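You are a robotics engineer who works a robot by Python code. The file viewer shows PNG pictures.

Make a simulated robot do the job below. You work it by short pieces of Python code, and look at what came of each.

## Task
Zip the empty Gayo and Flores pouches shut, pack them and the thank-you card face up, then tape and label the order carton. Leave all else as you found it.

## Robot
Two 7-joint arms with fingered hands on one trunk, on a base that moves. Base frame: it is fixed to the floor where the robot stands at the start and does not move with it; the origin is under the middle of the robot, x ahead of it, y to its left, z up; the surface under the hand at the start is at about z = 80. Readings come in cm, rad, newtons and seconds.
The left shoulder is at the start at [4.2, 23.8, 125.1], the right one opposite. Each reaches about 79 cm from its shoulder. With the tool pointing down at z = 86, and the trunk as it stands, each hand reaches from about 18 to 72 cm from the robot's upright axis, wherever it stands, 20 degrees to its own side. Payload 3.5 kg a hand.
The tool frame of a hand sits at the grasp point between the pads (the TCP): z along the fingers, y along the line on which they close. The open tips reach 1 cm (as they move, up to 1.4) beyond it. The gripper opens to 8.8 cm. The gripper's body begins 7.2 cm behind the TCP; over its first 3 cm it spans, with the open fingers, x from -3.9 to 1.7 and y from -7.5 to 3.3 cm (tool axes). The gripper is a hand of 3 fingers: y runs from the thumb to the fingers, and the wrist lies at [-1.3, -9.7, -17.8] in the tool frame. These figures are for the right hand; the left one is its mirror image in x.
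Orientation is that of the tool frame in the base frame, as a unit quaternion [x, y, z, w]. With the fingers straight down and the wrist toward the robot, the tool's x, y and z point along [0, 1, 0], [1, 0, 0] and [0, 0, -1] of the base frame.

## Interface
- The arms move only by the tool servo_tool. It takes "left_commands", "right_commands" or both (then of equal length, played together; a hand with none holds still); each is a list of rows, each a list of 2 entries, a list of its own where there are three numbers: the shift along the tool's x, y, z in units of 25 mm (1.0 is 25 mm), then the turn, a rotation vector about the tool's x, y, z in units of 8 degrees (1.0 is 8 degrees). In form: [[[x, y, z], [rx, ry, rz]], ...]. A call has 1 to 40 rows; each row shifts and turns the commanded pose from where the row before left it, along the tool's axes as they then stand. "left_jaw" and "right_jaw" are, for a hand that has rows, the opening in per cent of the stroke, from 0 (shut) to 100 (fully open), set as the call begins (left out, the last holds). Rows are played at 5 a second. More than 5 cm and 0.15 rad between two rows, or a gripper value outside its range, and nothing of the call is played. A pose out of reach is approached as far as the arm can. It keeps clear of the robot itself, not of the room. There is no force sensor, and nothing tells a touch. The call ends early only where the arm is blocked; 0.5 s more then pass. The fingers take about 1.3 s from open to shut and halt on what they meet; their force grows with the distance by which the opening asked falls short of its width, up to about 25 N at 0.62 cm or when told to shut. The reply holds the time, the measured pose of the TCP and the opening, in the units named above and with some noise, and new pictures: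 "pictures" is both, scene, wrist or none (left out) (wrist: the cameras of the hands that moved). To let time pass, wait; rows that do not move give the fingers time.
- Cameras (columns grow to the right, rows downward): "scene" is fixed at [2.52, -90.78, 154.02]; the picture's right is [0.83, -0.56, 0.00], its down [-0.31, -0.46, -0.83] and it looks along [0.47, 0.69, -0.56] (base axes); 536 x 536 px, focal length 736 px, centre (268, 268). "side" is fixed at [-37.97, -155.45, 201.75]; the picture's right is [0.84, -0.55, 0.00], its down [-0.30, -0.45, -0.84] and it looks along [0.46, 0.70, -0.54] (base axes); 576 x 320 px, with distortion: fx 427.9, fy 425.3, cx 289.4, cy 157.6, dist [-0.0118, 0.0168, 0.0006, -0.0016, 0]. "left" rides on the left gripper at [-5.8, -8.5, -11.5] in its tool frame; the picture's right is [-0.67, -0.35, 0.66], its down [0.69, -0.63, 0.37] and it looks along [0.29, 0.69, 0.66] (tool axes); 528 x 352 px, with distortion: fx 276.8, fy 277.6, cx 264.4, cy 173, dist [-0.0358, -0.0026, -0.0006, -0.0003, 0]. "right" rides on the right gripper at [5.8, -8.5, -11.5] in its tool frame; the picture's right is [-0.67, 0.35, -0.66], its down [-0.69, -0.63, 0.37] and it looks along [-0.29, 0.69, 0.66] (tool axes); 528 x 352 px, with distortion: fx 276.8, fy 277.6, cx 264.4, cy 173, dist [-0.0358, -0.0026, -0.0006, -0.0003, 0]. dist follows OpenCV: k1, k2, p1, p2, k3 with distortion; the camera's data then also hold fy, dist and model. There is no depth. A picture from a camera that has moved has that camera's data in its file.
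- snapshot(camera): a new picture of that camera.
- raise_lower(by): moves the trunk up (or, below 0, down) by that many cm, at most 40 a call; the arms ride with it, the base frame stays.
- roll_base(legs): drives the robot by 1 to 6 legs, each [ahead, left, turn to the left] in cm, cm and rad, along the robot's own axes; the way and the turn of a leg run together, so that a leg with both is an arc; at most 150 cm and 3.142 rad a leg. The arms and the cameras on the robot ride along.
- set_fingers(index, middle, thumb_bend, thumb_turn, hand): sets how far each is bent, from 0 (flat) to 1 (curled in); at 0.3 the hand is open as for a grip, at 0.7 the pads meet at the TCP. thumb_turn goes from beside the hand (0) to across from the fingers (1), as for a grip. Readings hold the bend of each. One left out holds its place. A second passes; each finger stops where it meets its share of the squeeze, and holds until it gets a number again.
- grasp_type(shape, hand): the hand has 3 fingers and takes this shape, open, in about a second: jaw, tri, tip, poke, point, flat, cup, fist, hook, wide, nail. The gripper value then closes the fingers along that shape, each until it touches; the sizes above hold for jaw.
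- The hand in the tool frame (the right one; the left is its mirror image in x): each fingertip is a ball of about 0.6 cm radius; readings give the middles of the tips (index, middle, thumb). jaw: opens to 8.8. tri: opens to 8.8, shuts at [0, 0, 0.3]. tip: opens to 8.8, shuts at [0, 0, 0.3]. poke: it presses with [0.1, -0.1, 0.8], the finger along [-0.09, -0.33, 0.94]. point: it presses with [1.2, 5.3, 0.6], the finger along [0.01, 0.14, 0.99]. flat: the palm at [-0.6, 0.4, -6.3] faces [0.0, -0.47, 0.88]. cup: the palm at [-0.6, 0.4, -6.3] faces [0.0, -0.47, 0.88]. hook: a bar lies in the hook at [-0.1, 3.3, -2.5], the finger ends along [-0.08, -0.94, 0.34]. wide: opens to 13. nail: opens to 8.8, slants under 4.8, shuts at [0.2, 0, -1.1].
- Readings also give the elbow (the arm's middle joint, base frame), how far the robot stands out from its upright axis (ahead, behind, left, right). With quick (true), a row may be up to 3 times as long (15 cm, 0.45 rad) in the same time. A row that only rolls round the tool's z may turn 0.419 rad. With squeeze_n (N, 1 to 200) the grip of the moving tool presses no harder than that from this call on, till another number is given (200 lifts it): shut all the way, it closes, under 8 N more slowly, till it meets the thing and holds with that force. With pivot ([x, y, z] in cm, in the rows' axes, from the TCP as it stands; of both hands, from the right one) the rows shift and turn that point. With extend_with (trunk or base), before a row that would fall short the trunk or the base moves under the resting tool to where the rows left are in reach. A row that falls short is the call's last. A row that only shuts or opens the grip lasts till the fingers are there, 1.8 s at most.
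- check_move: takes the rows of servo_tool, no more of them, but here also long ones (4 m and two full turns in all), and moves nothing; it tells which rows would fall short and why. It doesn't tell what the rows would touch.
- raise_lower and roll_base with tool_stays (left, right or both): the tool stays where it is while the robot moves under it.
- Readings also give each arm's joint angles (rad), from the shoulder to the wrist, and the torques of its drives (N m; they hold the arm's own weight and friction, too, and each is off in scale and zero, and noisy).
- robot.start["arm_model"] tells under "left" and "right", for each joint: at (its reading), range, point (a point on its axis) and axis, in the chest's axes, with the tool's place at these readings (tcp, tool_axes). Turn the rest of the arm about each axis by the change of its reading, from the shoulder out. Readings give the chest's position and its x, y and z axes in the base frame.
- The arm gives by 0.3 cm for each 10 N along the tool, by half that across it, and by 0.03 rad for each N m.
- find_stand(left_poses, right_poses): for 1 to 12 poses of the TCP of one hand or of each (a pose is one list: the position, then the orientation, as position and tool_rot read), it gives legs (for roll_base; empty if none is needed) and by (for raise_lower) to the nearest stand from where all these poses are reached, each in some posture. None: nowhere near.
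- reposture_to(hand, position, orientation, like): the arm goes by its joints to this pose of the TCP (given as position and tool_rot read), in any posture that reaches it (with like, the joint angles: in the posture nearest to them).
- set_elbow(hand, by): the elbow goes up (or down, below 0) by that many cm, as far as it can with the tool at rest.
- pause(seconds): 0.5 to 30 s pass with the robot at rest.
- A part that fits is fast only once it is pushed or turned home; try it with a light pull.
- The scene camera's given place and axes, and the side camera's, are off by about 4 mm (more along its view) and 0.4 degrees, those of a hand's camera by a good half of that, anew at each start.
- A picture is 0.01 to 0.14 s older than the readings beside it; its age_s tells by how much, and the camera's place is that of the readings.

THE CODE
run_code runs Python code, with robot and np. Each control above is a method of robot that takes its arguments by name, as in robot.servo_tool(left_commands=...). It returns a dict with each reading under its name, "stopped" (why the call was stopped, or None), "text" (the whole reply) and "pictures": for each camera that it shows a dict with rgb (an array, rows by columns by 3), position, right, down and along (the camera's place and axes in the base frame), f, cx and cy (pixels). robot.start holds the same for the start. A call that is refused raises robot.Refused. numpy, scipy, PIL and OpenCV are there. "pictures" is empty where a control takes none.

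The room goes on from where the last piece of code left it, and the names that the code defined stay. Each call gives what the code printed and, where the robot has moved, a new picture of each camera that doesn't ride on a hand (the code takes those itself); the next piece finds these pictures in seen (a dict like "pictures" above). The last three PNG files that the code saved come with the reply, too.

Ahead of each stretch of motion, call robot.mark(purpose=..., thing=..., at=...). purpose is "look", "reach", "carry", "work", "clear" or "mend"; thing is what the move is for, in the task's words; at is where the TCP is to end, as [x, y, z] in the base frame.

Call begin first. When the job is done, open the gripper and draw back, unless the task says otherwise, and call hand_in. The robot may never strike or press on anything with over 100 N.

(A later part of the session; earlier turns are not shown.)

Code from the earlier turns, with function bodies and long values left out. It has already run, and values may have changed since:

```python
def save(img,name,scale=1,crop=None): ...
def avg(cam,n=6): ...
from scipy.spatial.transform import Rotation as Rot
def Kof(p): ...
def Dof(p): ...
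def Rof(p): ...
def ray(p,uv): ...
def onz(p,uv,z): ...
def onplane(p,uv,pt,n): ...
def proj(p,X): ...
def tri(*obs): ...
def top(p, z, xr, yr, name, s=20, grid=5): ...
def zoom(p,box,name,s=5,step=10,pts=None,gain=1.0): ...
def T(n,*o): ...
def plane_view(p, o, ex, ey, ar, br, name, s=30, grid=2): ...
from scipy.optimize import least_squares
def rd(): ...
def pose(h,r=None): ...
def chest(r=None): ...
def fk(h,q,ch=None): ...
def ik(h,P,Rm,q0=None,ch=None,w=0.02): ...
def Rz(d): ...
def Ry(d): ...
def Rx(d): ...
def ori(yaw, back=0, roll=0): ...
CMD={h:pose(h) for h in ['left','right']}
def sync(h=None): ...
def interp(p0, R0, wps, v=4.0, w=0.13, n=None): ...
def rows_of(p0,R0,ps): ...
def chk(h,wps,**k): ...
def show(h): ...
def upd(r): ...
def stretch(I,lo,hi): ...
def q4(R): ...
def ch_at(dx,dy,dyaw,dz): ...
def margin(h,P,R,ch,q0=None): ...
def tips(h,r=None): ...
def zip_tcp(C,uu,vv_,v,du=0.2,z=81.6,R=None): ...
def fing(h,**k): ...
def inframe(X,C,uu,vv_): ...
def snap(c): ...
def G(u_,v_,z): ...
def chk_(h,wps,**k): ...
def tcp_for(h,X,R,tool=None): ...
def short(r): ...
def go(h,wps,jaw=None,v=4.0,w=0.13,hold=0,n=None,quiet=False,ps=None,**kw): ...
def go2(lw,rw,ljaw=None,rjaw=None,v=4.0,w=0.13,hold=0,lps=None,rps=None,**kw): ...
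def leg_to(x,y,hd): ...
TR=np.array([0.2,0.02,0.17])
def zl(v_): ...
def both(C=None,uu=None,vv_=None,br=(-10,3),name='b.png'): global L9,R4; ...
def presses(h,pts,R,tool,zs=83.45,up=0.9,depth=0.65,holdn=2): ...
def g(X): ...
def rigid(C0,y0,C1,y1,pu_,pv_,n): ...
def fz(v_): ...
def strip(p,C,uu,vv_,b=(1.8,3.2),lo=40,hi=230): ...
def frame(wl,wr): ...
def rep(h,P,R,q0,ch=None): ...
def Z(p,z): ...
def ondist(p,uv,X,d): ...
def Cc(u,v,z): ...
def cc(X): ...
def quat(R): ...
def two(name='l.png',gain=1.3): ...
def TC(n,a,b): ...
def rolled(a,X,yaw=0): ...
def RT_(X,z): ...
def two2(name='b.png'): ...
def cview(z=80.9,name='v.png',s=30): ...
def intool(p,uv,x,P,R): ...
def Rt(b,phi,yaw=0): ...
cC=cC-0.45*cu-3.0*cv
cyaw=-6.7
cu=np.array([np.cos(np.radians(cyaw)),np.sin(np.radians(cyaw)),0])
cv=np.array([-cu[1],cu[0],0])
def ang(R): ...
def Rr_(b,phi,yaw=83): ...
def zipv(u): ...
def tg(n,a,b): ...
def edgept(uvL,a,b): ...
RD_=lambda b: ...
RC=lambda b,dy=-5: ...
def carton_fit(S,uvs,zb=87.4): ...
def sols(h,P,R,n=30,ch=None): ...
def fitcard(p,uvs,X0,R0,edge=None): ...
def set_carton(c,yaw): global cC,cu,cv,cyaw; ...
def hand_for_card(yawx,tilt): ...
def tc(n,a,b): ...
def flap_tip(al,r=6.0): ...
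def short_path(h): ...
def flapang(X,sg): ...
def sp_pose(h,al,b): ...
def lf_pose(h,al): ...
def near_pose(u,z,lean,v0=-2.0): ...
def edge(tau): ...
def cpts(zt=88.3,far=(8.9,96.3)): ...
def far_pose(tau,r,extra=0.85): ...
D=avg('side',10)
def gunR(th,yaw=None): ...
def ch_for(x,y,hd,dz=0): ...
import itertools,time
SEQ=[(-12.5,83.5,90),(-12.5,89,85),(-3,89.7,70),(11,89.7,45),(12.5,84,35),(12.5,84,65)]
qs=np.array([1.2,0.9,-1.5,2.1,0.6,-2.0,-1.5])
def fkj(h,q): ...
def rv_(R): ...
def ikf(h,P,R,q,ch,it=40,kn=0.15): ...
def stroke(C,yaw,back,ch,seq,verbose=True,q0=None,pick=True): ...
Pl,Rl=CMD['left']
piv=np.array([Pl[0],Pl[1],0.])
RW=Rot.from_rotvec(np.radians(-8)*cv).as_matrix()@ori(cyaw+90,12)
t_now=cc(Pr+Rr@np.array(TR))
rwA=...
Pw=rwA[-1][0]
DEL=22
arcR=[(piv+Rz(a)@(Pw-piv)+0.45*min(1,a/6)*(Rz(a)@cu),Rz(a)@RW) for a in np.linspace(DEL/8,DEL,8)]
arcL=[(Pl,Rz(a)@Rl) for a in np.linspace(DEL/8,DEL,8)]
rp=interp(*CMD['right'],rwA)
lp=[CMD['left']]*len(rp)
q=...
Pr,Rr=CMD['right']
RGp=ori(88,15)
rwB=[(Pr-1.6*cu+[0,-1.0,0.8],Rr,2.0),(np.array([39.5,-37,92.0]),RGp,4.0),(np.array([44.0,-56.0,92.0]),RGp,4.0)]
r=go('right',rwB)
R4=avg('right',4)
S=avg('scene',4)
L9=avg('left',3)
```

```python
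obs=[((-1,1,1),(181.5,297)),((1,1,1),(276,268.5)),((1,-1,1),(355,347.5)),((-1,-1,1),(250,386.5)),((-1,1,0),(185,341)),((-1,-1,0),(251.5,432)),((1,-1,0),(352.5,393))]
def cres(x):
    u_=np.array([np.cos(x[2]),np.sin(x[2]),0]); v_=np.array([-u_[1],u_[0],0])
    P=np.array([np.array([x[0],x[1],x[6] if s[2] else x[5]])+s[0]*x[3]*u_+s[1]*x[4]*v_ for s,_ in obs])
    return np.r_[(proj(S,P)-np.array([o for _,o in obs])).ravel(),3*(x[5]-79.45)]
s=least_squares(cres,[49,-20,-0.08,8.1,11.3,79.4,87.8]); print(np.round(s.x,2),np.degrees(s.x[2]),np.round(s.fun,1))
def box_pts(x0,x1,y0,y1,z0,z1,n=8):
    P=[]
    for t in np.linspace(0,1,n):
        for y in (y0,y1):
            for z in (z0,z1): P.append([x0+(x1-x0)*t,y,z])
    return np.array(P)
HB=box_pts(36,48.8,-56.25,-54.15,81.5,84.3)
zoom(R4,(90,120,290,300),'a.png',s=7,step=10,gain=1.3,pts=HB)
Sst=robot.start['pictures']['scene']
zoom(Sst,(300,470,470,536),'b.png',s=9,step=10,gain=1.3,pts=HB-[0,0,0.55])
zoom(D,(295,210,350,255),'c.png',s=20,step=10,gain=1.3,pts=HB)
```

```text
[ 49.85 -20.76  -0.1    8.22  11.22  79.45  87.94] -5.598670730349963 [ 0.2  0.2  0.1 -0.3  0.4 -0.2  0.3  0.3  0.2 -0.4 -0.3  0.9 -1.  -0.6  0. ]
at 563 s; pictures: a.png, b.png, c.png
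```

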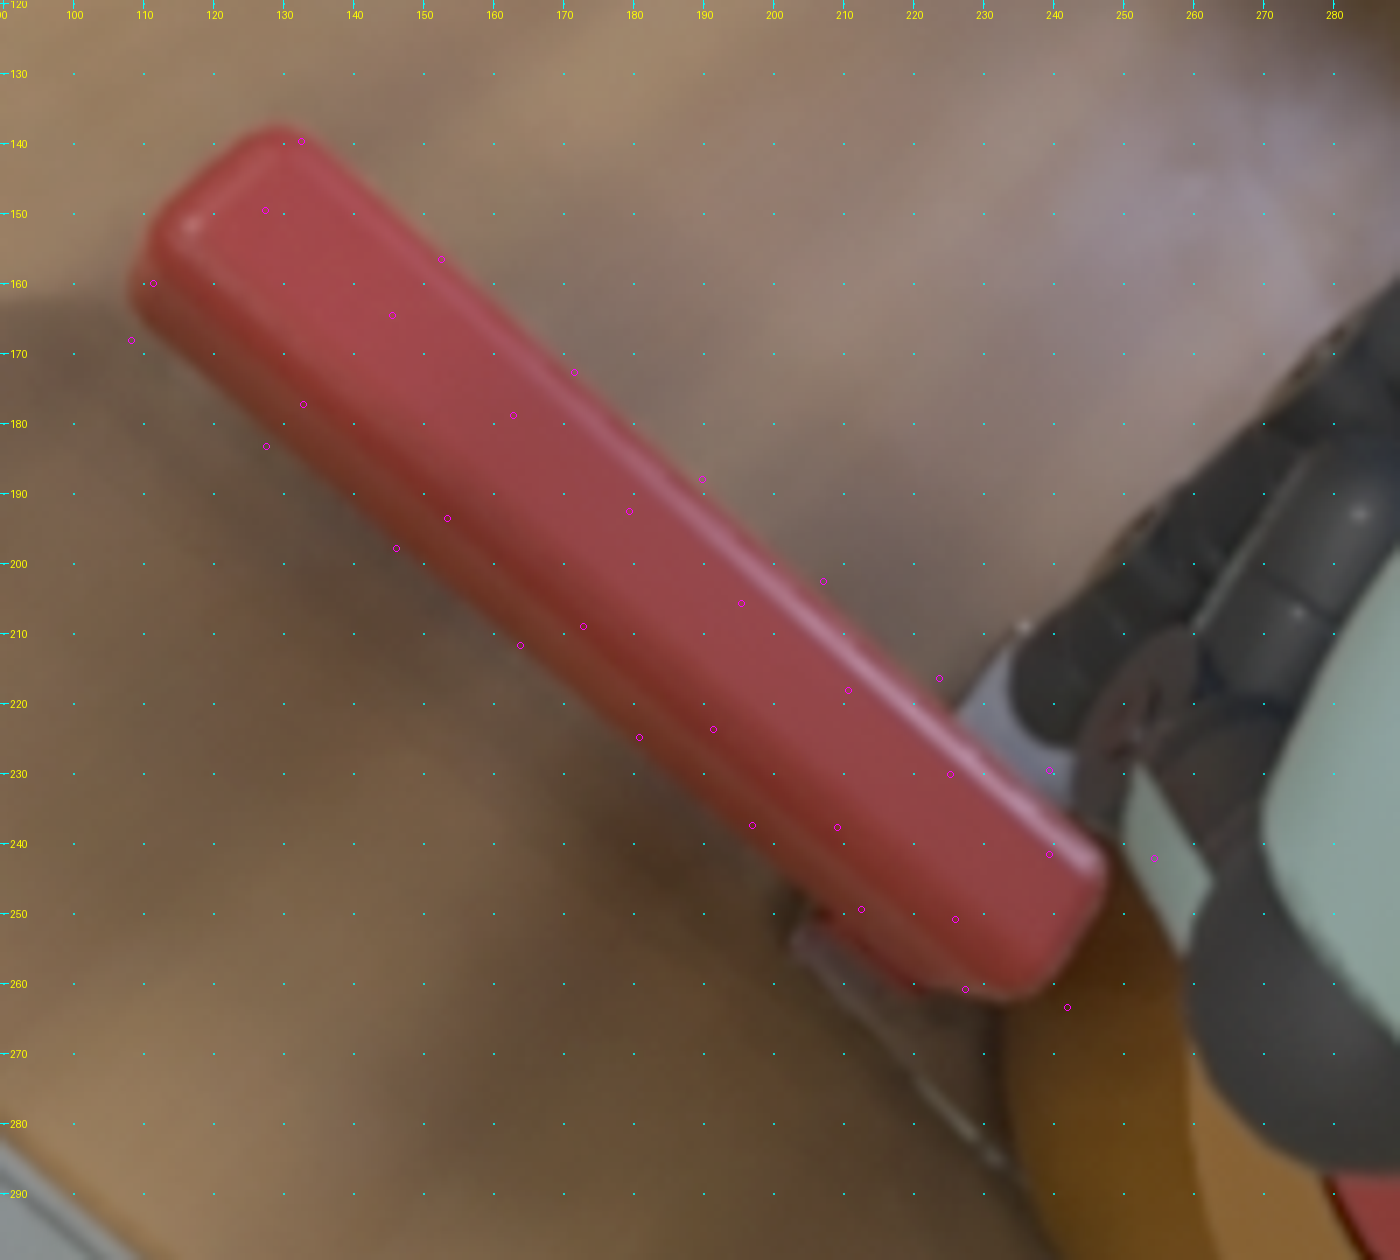

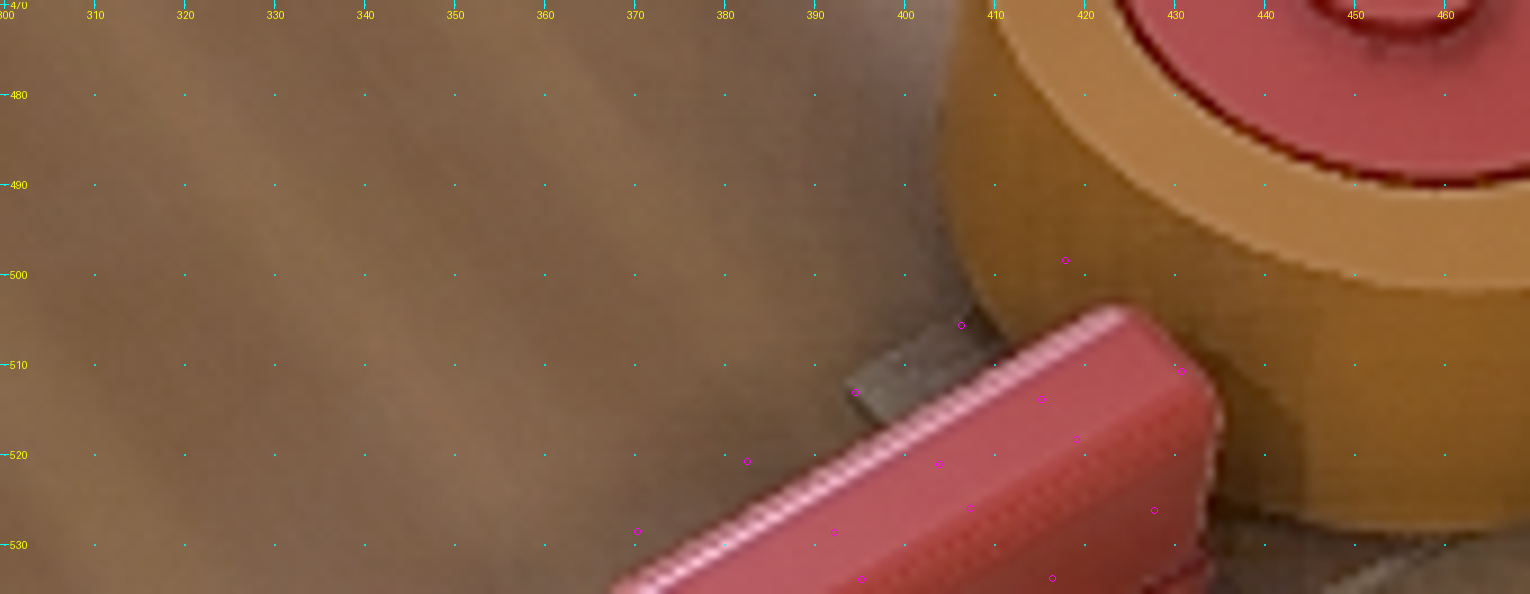

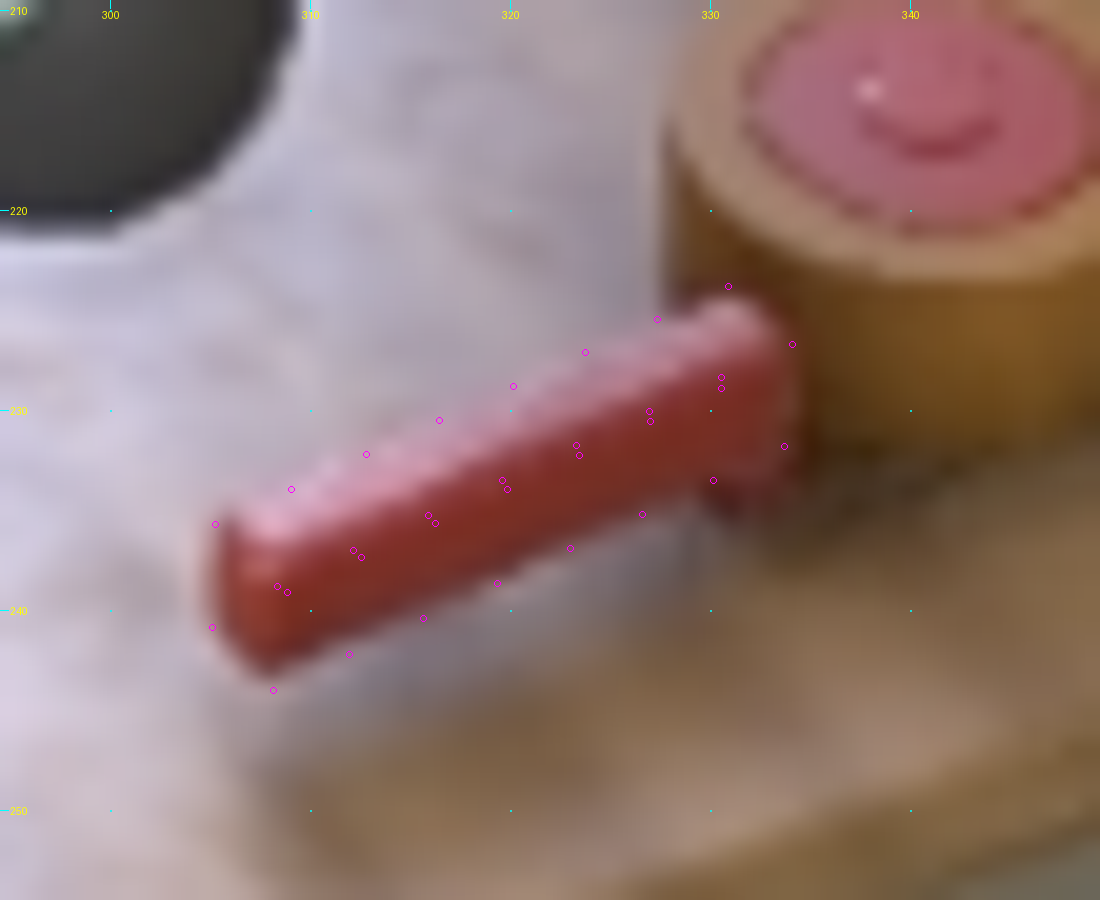

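```python
set_carton((49.6,-20.7),-5.4)
for uv,z in [((203,254),80.2),((236,209),80.2),((207,250),80.4),((221,261),80.4),((132,138),84.1),((246,240),84.1),((110,166),81.7),((205,249),81.7)]: print(uv,np.round(onz(R4,uv,z),2))
r=fing('right',index=0.8,middle=0.8,thumb_bend=0.15,thumb_turn=1.0)
R4=avg('right',3); D=avg('side',6)
zoom(R4,(0,0,528,352),'a.png',s=3,step=20,gain=1.3)
zoom(D,(290,160,380,250),'c.png',s=12,step=10,gain=1.3)
```

```text
(203, 254) [ 46.92 -56.84  80.2 ]
(236, 209) [ 47.16 -51.39  80.2 ]
(207, 250) [ 46.95 -56.37  80.4 ]
(221, 261) [ 48.74 -56.4   80.4 ]
(132, 138) [ 35.87 -54.02  84.1 ]
(246, 240) [ 48.1  -54.43  84.1 ]
(110, 166) [ 36.   -56.09  81.7 ]
(205, 249) [ 46.29 -56.65  81.7 ]
right t 564.9 bend [0.71, 0.8, 0.28, 0.96] w 4.61 tips [[0.53, 0.38, 0.19], [-0.82, -0.8, -1.39], [0.07, -5.83, -0.05]] None
at 565 s; pictures: scene, side, a.png, c.png
```

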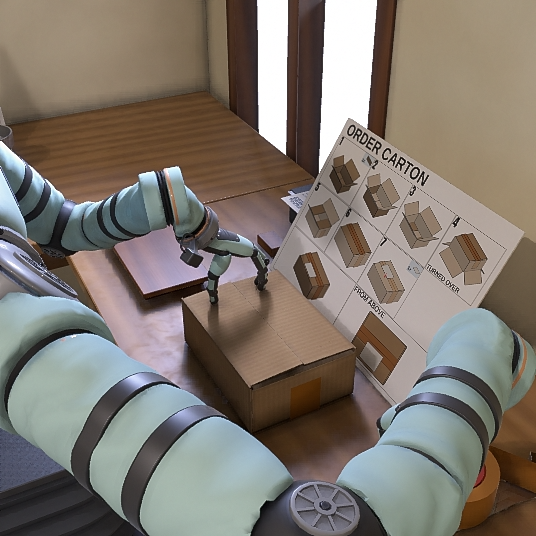

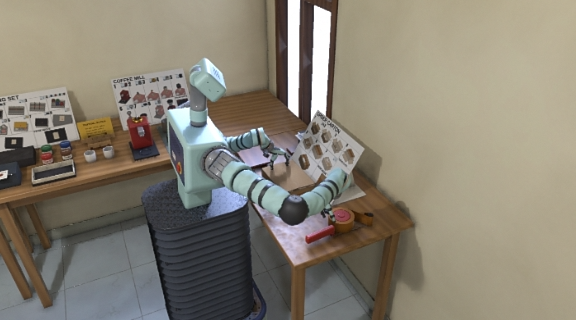

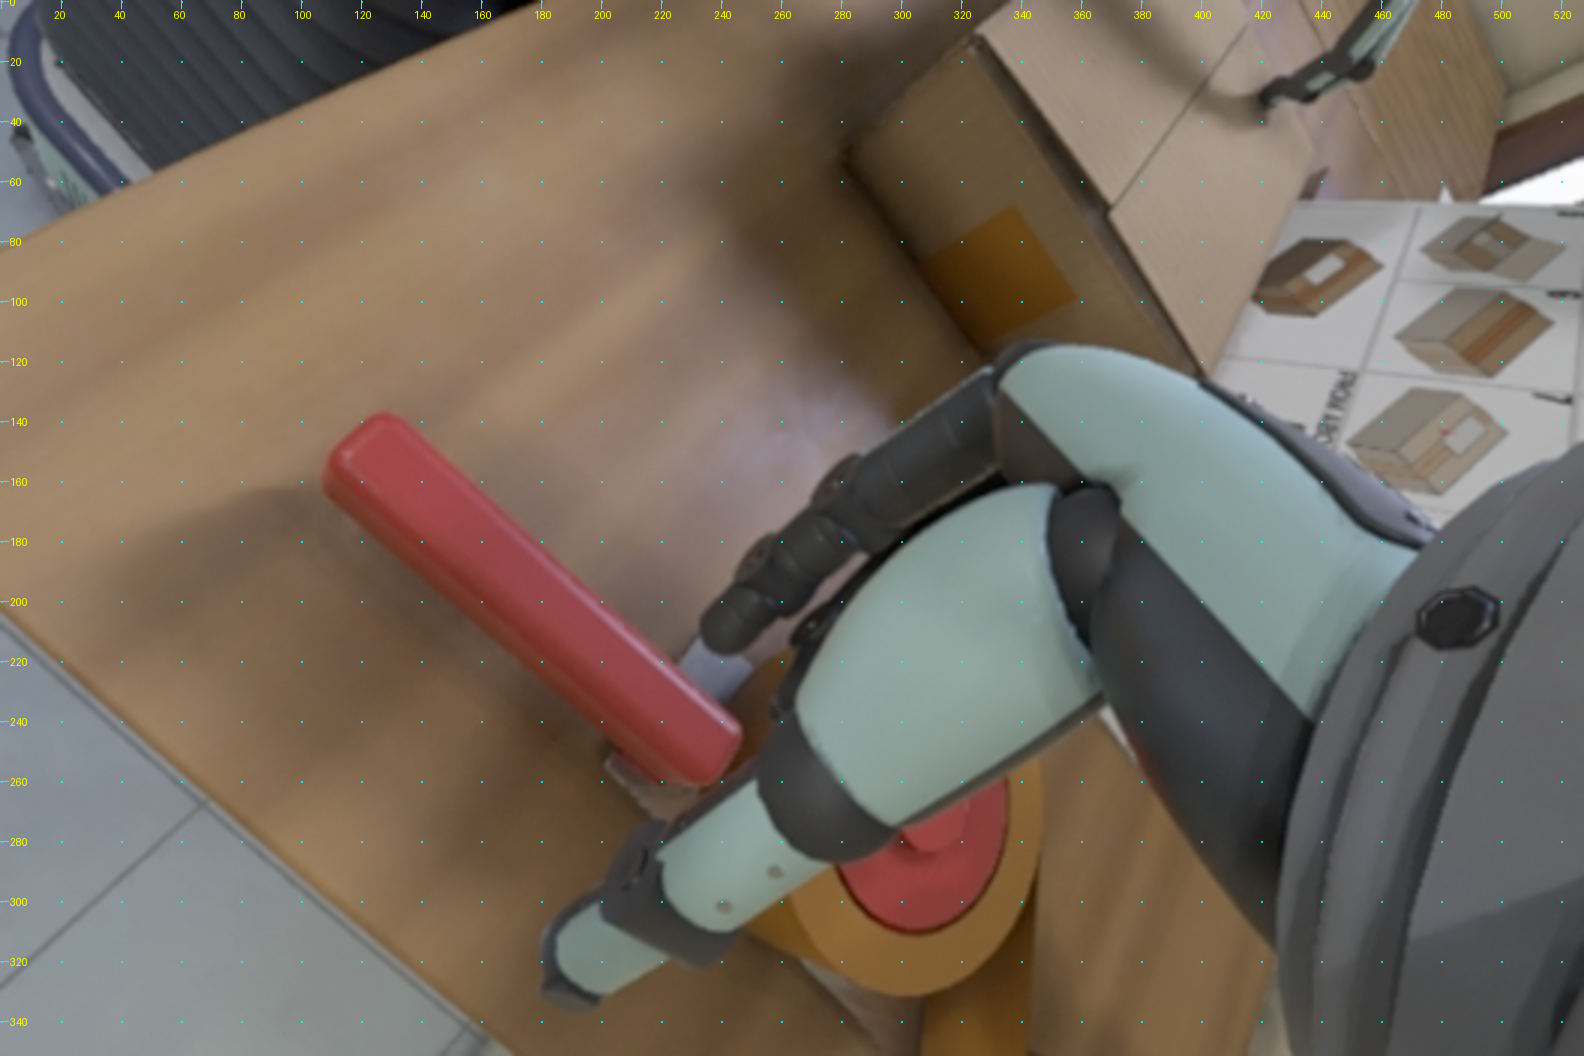

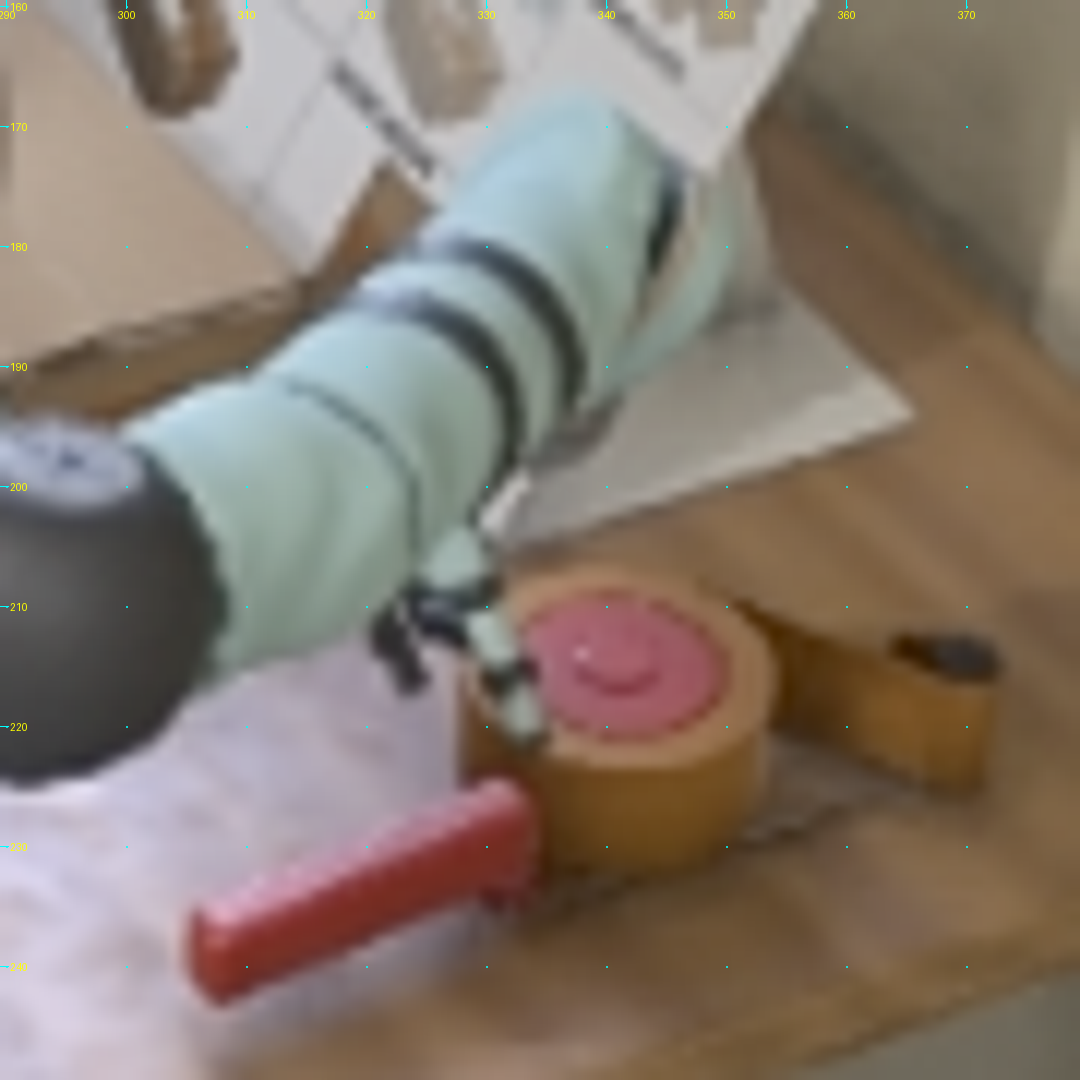

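```python
def stroke(C,yaw,back,ch,seq,verbose=True,q0=None,grip=-20.7):
    RG_=ori(90,back); tG=np.array([grip,4.0,0])-RG_@np.array([0,0.3,-4.6])
    v_=np.array([-np.sin(np.radians(yaw)),np.cos(np.radians(yaw)),0])
    q=np.array(rd()['right_joint angles']) if q0 is None else q0; out=[]
    for (vv,z,th) in seq:
        G_=gunR(th,yaw); X=np.array([C[0],C[1],z])+vv*v_
        q,e,m,pts=ikf('right',X+G_@tG,G_@RG_,q,ch); out.append((e,m))
        if verbose: print((vv,z,th),'e %.1f'%e,np.round(q,2),'m %.2f'%m,'el',np.round(pts[3]),'wr',np.round(pts[5]),'d %.0f'%np.linalg.norm(pts[5]-pts[1]))
    return np.array(out)
for b_ in (0,15,30):
  res=[]
  for bx,by,hd,dz in itertools.product([-2,4,9],[-10,-4,2],[-0.127,0.15],[0,8,16]):
    o=stroke(cC,cyaw,b_,ch_for(bx,by,hd,dz),SEQ,verbose=False,q0=qs)
    res.append((bx,by,hd,dz,round(float(o[:,0].max()),1),round(float(o[:,1].min()),2)))
  res.sort(key=lambda t:t[4]-t[5]); print(b_,res[:8])
```

```text
0 [(4, 2, 0.15, 8, 0.0, 0.21), (-2, -4, 0.15, 0, 0.0, 0.19), (4, 2, -0.127, 0, 0.0, 0.19), (-2, 2, 0.15, 0, 0.0, 0.18), (9, 2, 0.15, 8, 0.0, 0.13), (9, -4, 0.15, 8, 0.0, 0.11), (9, 2, -0.127, 0, 0.0, 0.11), (4, -4, 0.15, 0, 0.0, 0.1)]
15 [(4, 2, 0.15, 16, 0.0, 0.32), (-2, 2, 0.15, 8, 0.0, 0.29), (9, 2, 0.15, 16, 0.0, 0.27), (-2, 2, -0.127, 0, 0.0, 0.23), (9, 2, -0.127, 8, 0.0, 0.22), (4, 2, -0.127, 0, 0.0, 0.2), (-2, -4, 0.15, 0, 0.0, 0.19), (-2, 2, 0.15, 0, 0.0, 0.19)]
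30 [(4, 2, 0.15, 16, 0.0, 0.38), (-2, 2, 0.15, 16, 0.0, 0.35), (-2, 2, 0.15, 8, 0.0, 0.34), (-2, -4, 0.15, 8, 0.0, 0.31), (4, 2, -0.127, 8, 0.0, 0.3), (-2, 2, -0.127, 0, 0.0, 0.29), (9, 2, 0.15, 16, 0.0, 0.27), (4, -4, 0.15, 16, 0.0, 0.26)]
at 565 s; pictures: none, as the robot has not moved
```

```python
r=fing('right',index=0.78,middle=0.78)
RGp=ori(88,22)
print(np.round(tips('right'),2))
rw=[(np.array([44.5,-53.0,86.0]),RGp,3.0),(np.array([44.5,-52.9,81.0]),RGp,2.5),(np.array([44.5,-53.1,79.85]),RGp,0.7)]
print(chk_('right',rw))
robot.mark(purpose='reach',thing='tape gun',at=[44.4,-56.0,79.8])
r=go('right',rw); print(np.round(tips('right'),2))
R4=avg('right',3); D=avg('side',6)
zoom(R4,(0,0,528,352),'a.png',s=3,step=20,gain=1.3)
zoom(D,(290,170,380,260),'c.png',s=12,step=10,gain=1.3)
```

```text
right t 565.9 bend [0.78, 0.78, 0.16, 0.97] w 3.81 tips [[0.43, -0.74, -0.82], [-0.87, -0.64, -0.98], [0.1, -5.94, -0.28]] None
[[ 43.8  -56.39  93.03]
 [ 45.1  -56.3   93.17]
 [ 43.93 -61.56  93.89]]
every row is in reach
right t 568.0 pos [ 44.63 -52.95  80.4 ] err [0.13 0.15 0.55] rot err deg [-0.74 -0.29 -0.16] w 3.97 bend [0.78, 0.78, 0.02, 0.96] tips [[0.43, -0.74, -0.82], [-0.87, -0.64, -0.98], [0.45, -6.31, -0.42]] 
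  q [0.731, 1.189, -0.981, 1.784, 1.817, -1.346, -0.625] tq [4.53, 2.46, 1.82, 1.29, 0.4, 0.52, -0.09] elbow [21.57, -68.39, 109.64] stopped None
[[ 44.18 -53.3   81.44]
 [ 45.49 -53.19  81.56]
 [ 43.95 -58.59  83.22]]
at 568 s; pictures: scene, side, a.png, c.png
```

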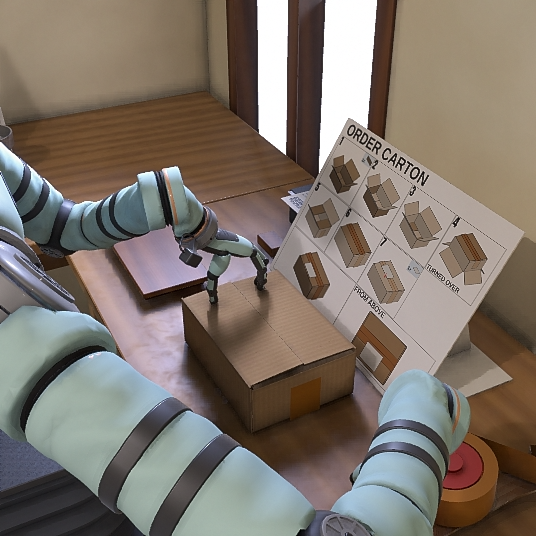

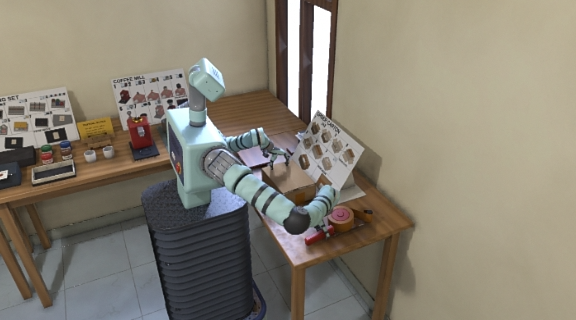

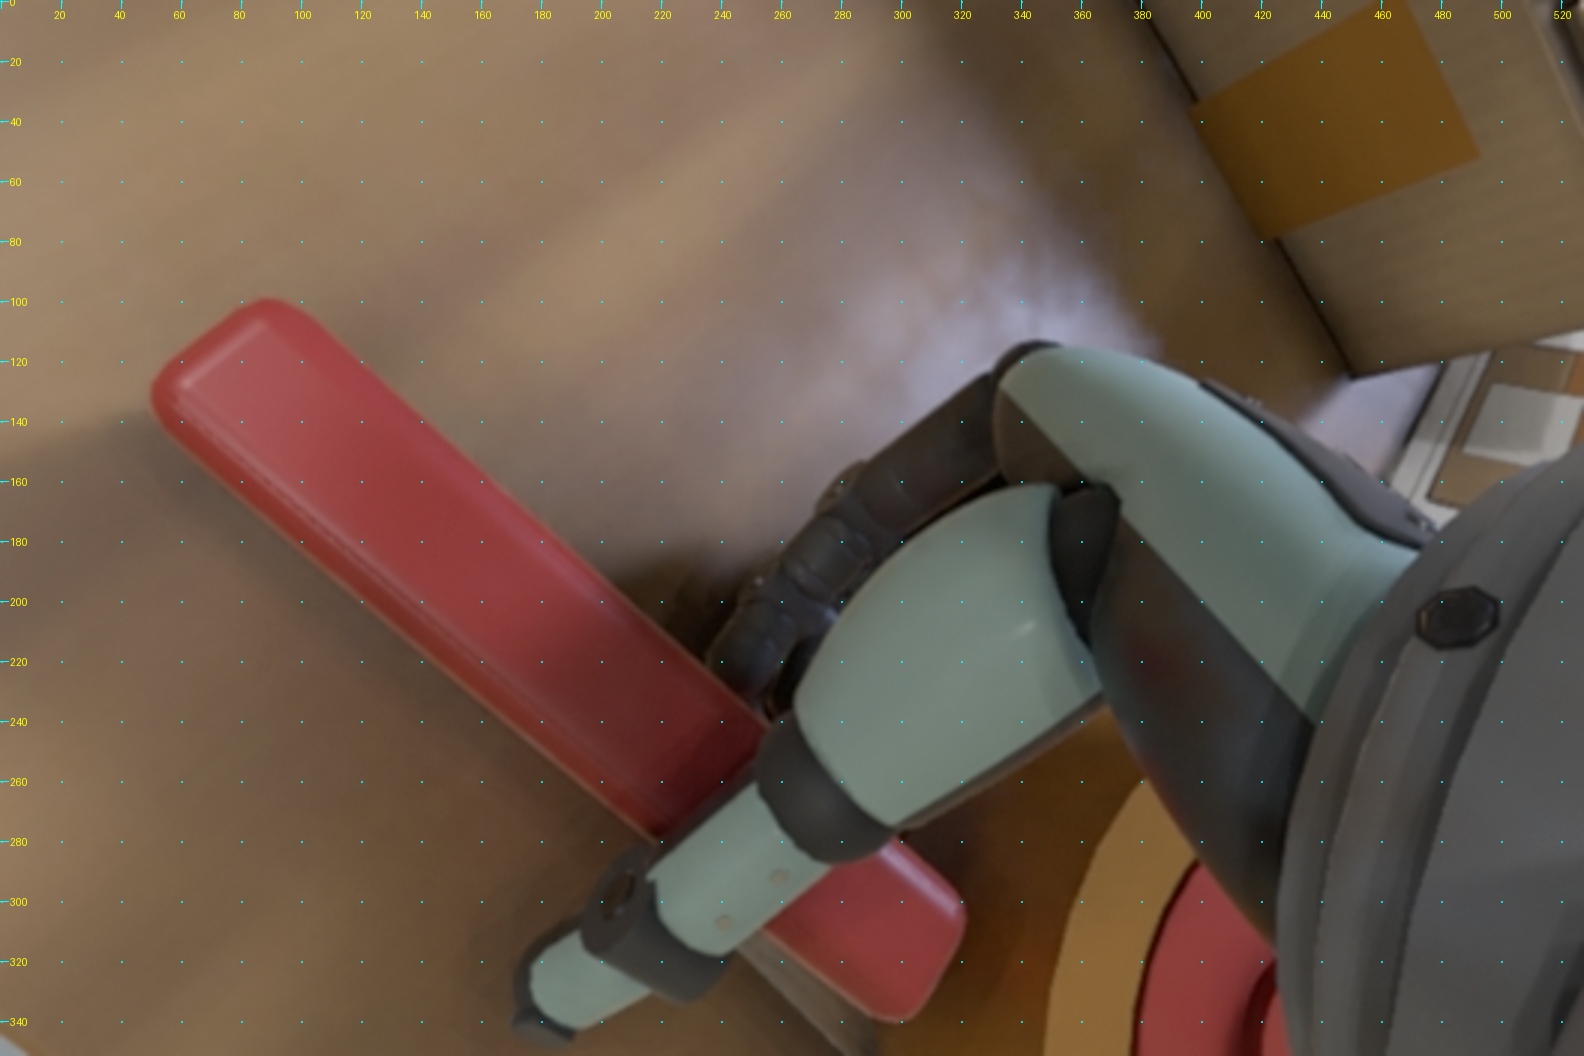

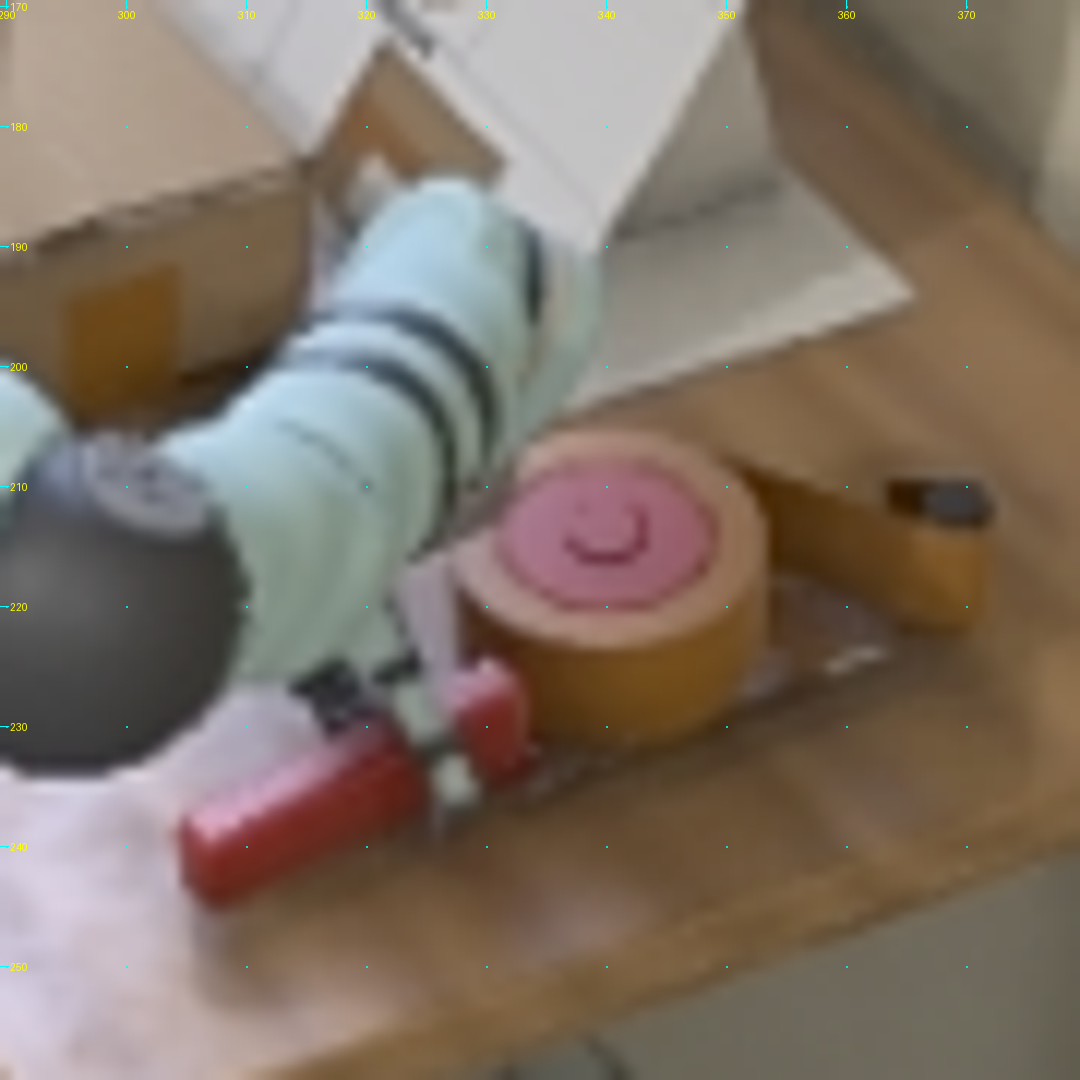

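```python
robot.mark(purpose='mend',thing='tape gun',at=[44.5,-53.1,79.9])
r=fing('right',thumb_turn=0.35,thumb_bend=0.15); show('right'); print(np.round(tips('right'),2))
R4=avg('right',3); D=avg('side',6)
zoom(R4,(0,0,528,352),'a.png',s=3,step=20,gain=1.3)
zoom(D,(290,170,380,260),'c.png',s=12,step=10,gain=1.3)
```

```text
right t 568.9 bend [0.78, 0.78, 0.37, 0.91] w 3.57 tips [[0.43, -0.74, -0.82], [-0.87, -0.64, -0.98], [1.32, -5.59, -0.25]] None
right t 568.9 pos [ 44.77 -53.1   80.43] err [0.27 0.   0.58] rot err deg [-0.85 -0.11  0.16] w 3.57 bend [0.78, 0.78, 0.37, 0.91] tips [[0.43, -0.74, -0.82], [-0.87, -0.64, -0.98], [1.32, -5.59, -0.25]] 
  q [0.737, 1.187, -0.983, 1.778, 1.824, -1.354, -0.628] tq [3.68, 2.07, 0.82, 2.52, 1.34, 0.68, 0.14] elbow [21.95, -68.26, 109.61] stopped None
[[ 44.33 -53.45  81.47]
 [ 45.63 -53.34  81.58]
 [ 43.28 -58.11  82.83]]
at 569 s; pictures: scene, side, a.png, c.png
```

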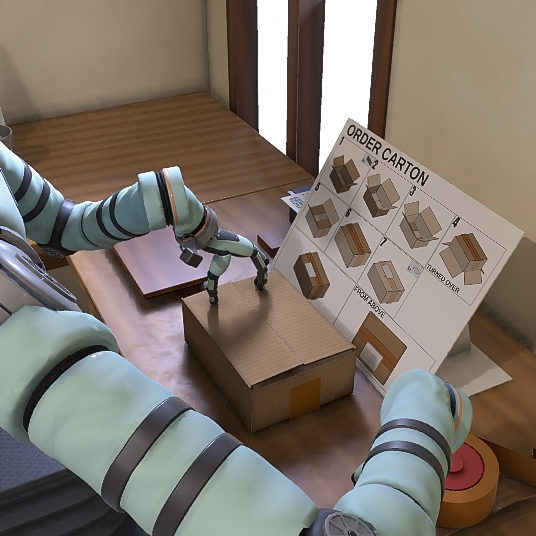

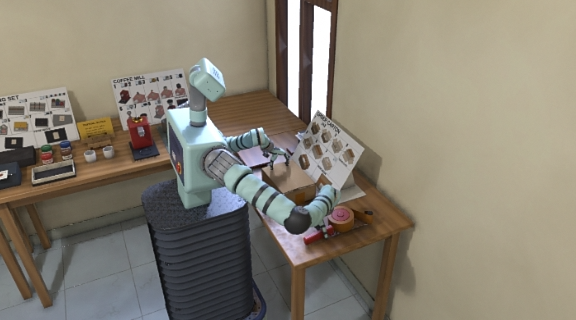

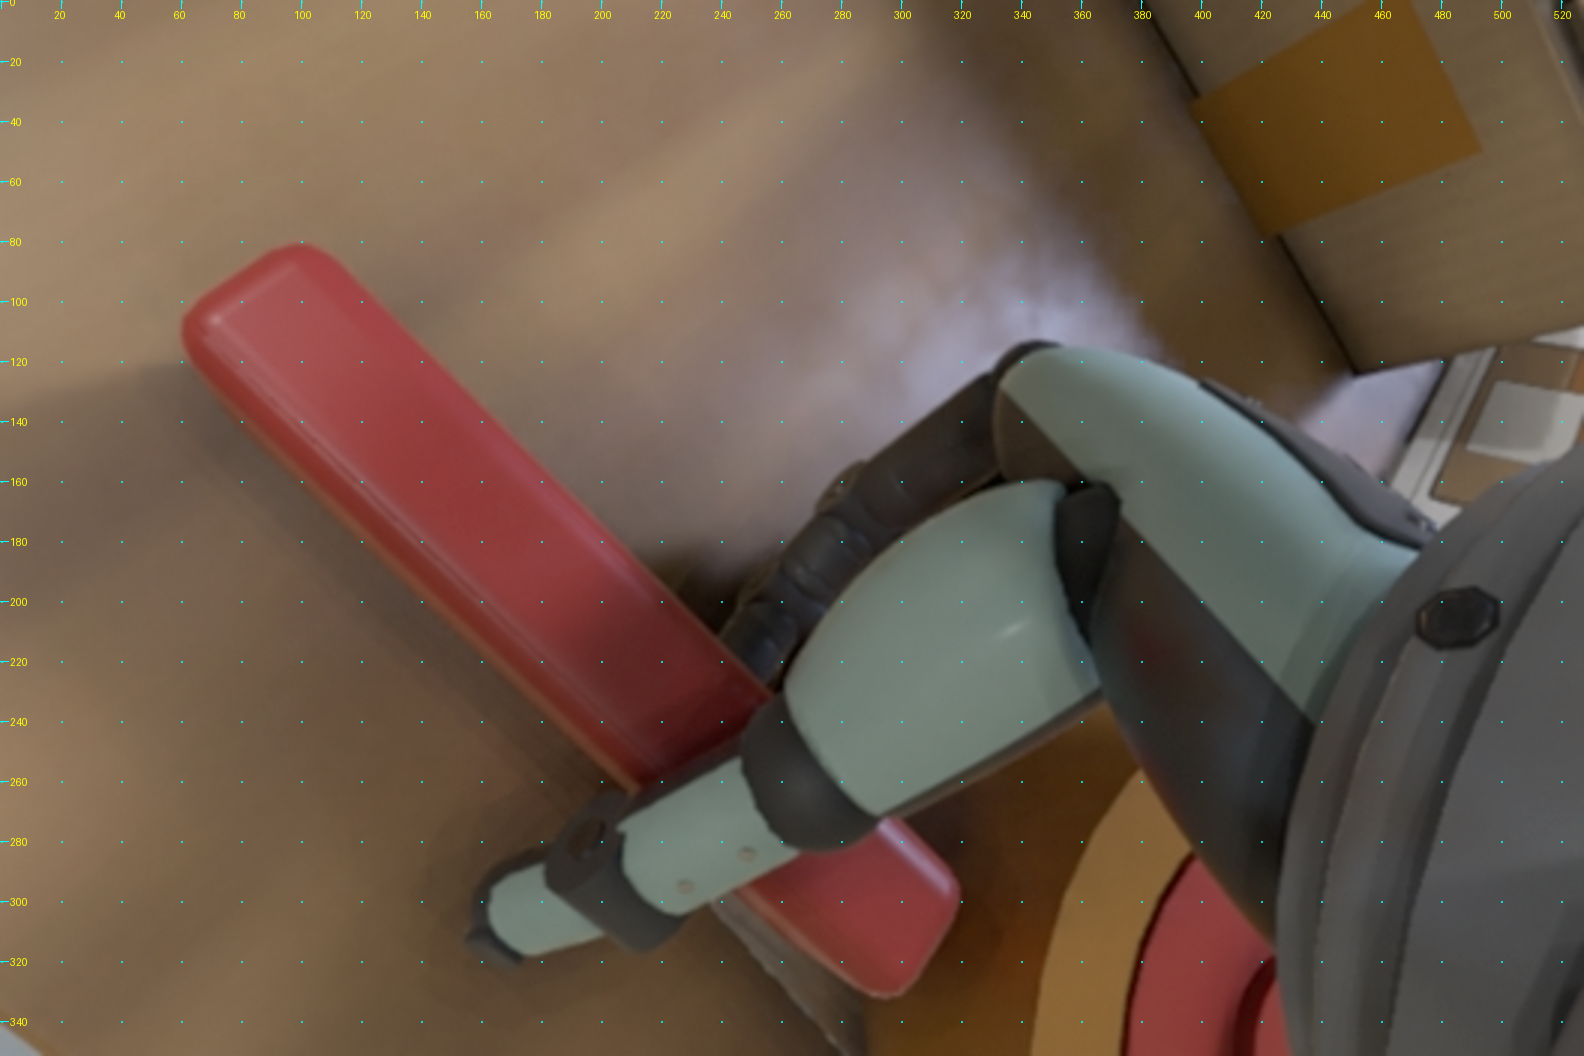

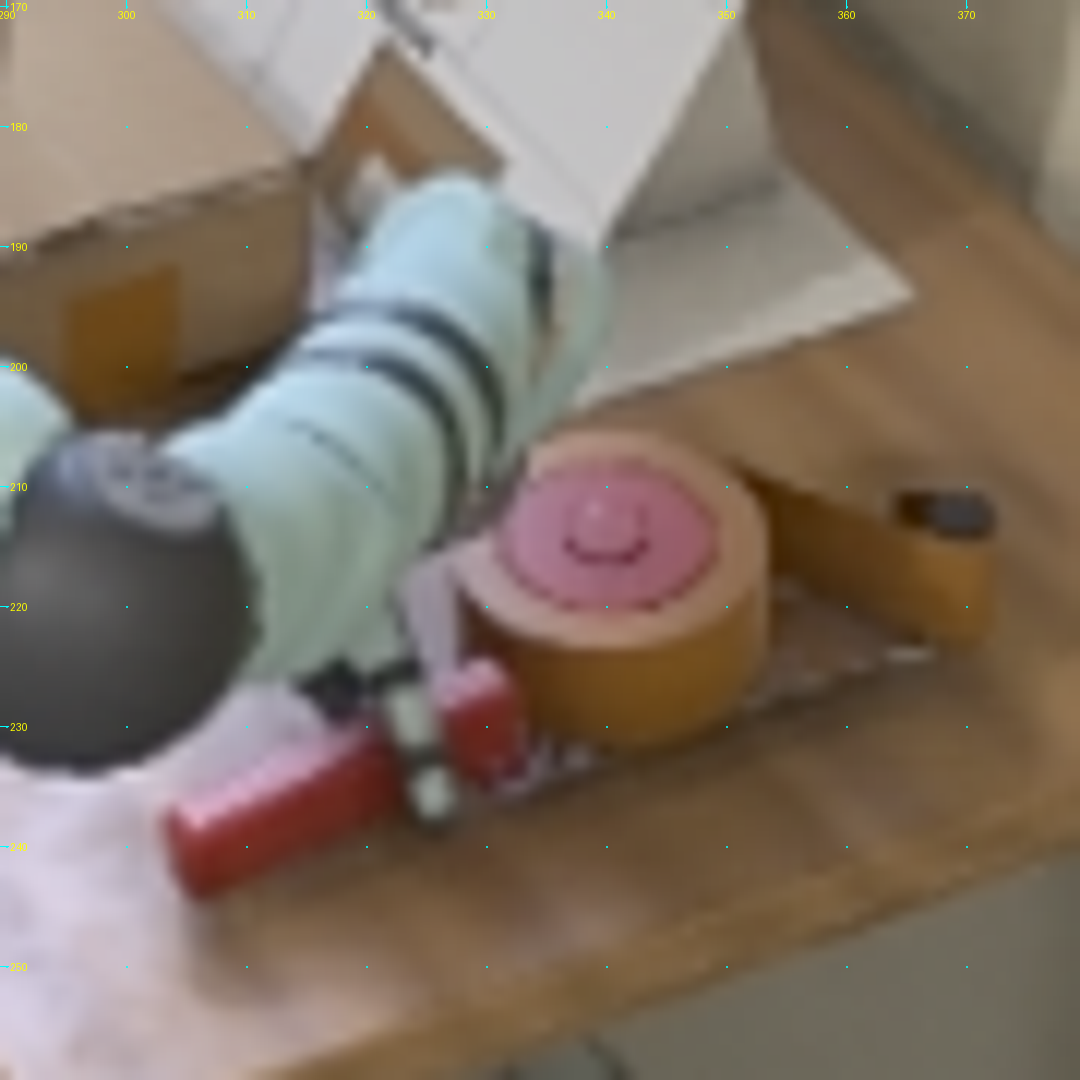

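```python
RGp=ori(86,45)
rw=[(np.array([44.5,-52.8,81.3]),ori(87,29),1.5),(np.array([44.4,-52.5,81.6]),RGp,2.0)]
print(chk_('right',rw+[(np.array([44.2,-56.5,80.7]),RGp)]))
r=go('right',rw)
r=fing('right',index=0.735,middle=0.735,thumb_turn=1.0)
show('right'); print(np.round(tips('right'),2))
R4=avg('right',3); D=avg('side',6)
zoom(R4,(0,0,528,352),'a.png',s=3,step=20,gain=1.3,pts=HB)
zoom(D,(290,170,380,260),'c.png',s=12,step=10,gain=1.3)
```

```text
every row is in reach
right t 570.2 pos [ 44.66 -52.19  81.6 ] err [0.26 0.31 0.  ] rot err deg [-0.08 -0.17 -0.02] w 2.9 bend [0.78, 0.78, 0.37, 0.89] tips [[0.43, -0.74, -0.82], [-0.87, -0.64, -0.98], [1.8, -4.87, -0.09]] 
  q [0.93, 1.082, -1.197, 1.881, 1.625, -1.695, -0.084] tq [9.07, 3.57, 6.64, 2.0, 0.09, -0.15, -0.01] elbow [26.7, -66.04, 110.02] stopped None
right t 571.5 bend [0.73, 0.73, 0.36, 1.0] w 3.48 tips [[0.53, 0.03, -0.01], [-0.92, -0.02, -0.11], [-0.35, -4.97, 0.11]] None
right t 571.5 pos [ 44.5  -52.45  81.66] err [0.1  0.05 0.06] rot err deg [-0.08 -0.13  0.08] w 3.48 bend [0.73, 0.73, 0.36, 1.0] tips [[0.53, 0.03, -0.01], [-0.92, -0.02, -0.11], [-0.35, -4.97, 0.11]] 
  q [0.932, 1.082, -1.197, 1.88, 1.627, -1.696, -0.087] tq [7.79, 3.87, 6.07, 2.26, 0.49, 0.09, 0.02] elbow [26.7, -66.04, 110.02] stopped None
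[[ 43.97 -52.39  81.64]
 [ 45.42 -52.45  81.75]
 [ 44.6  -56.05  85.1 ]]
at 571 s; pictures: scene, side, a.png, c.png
```

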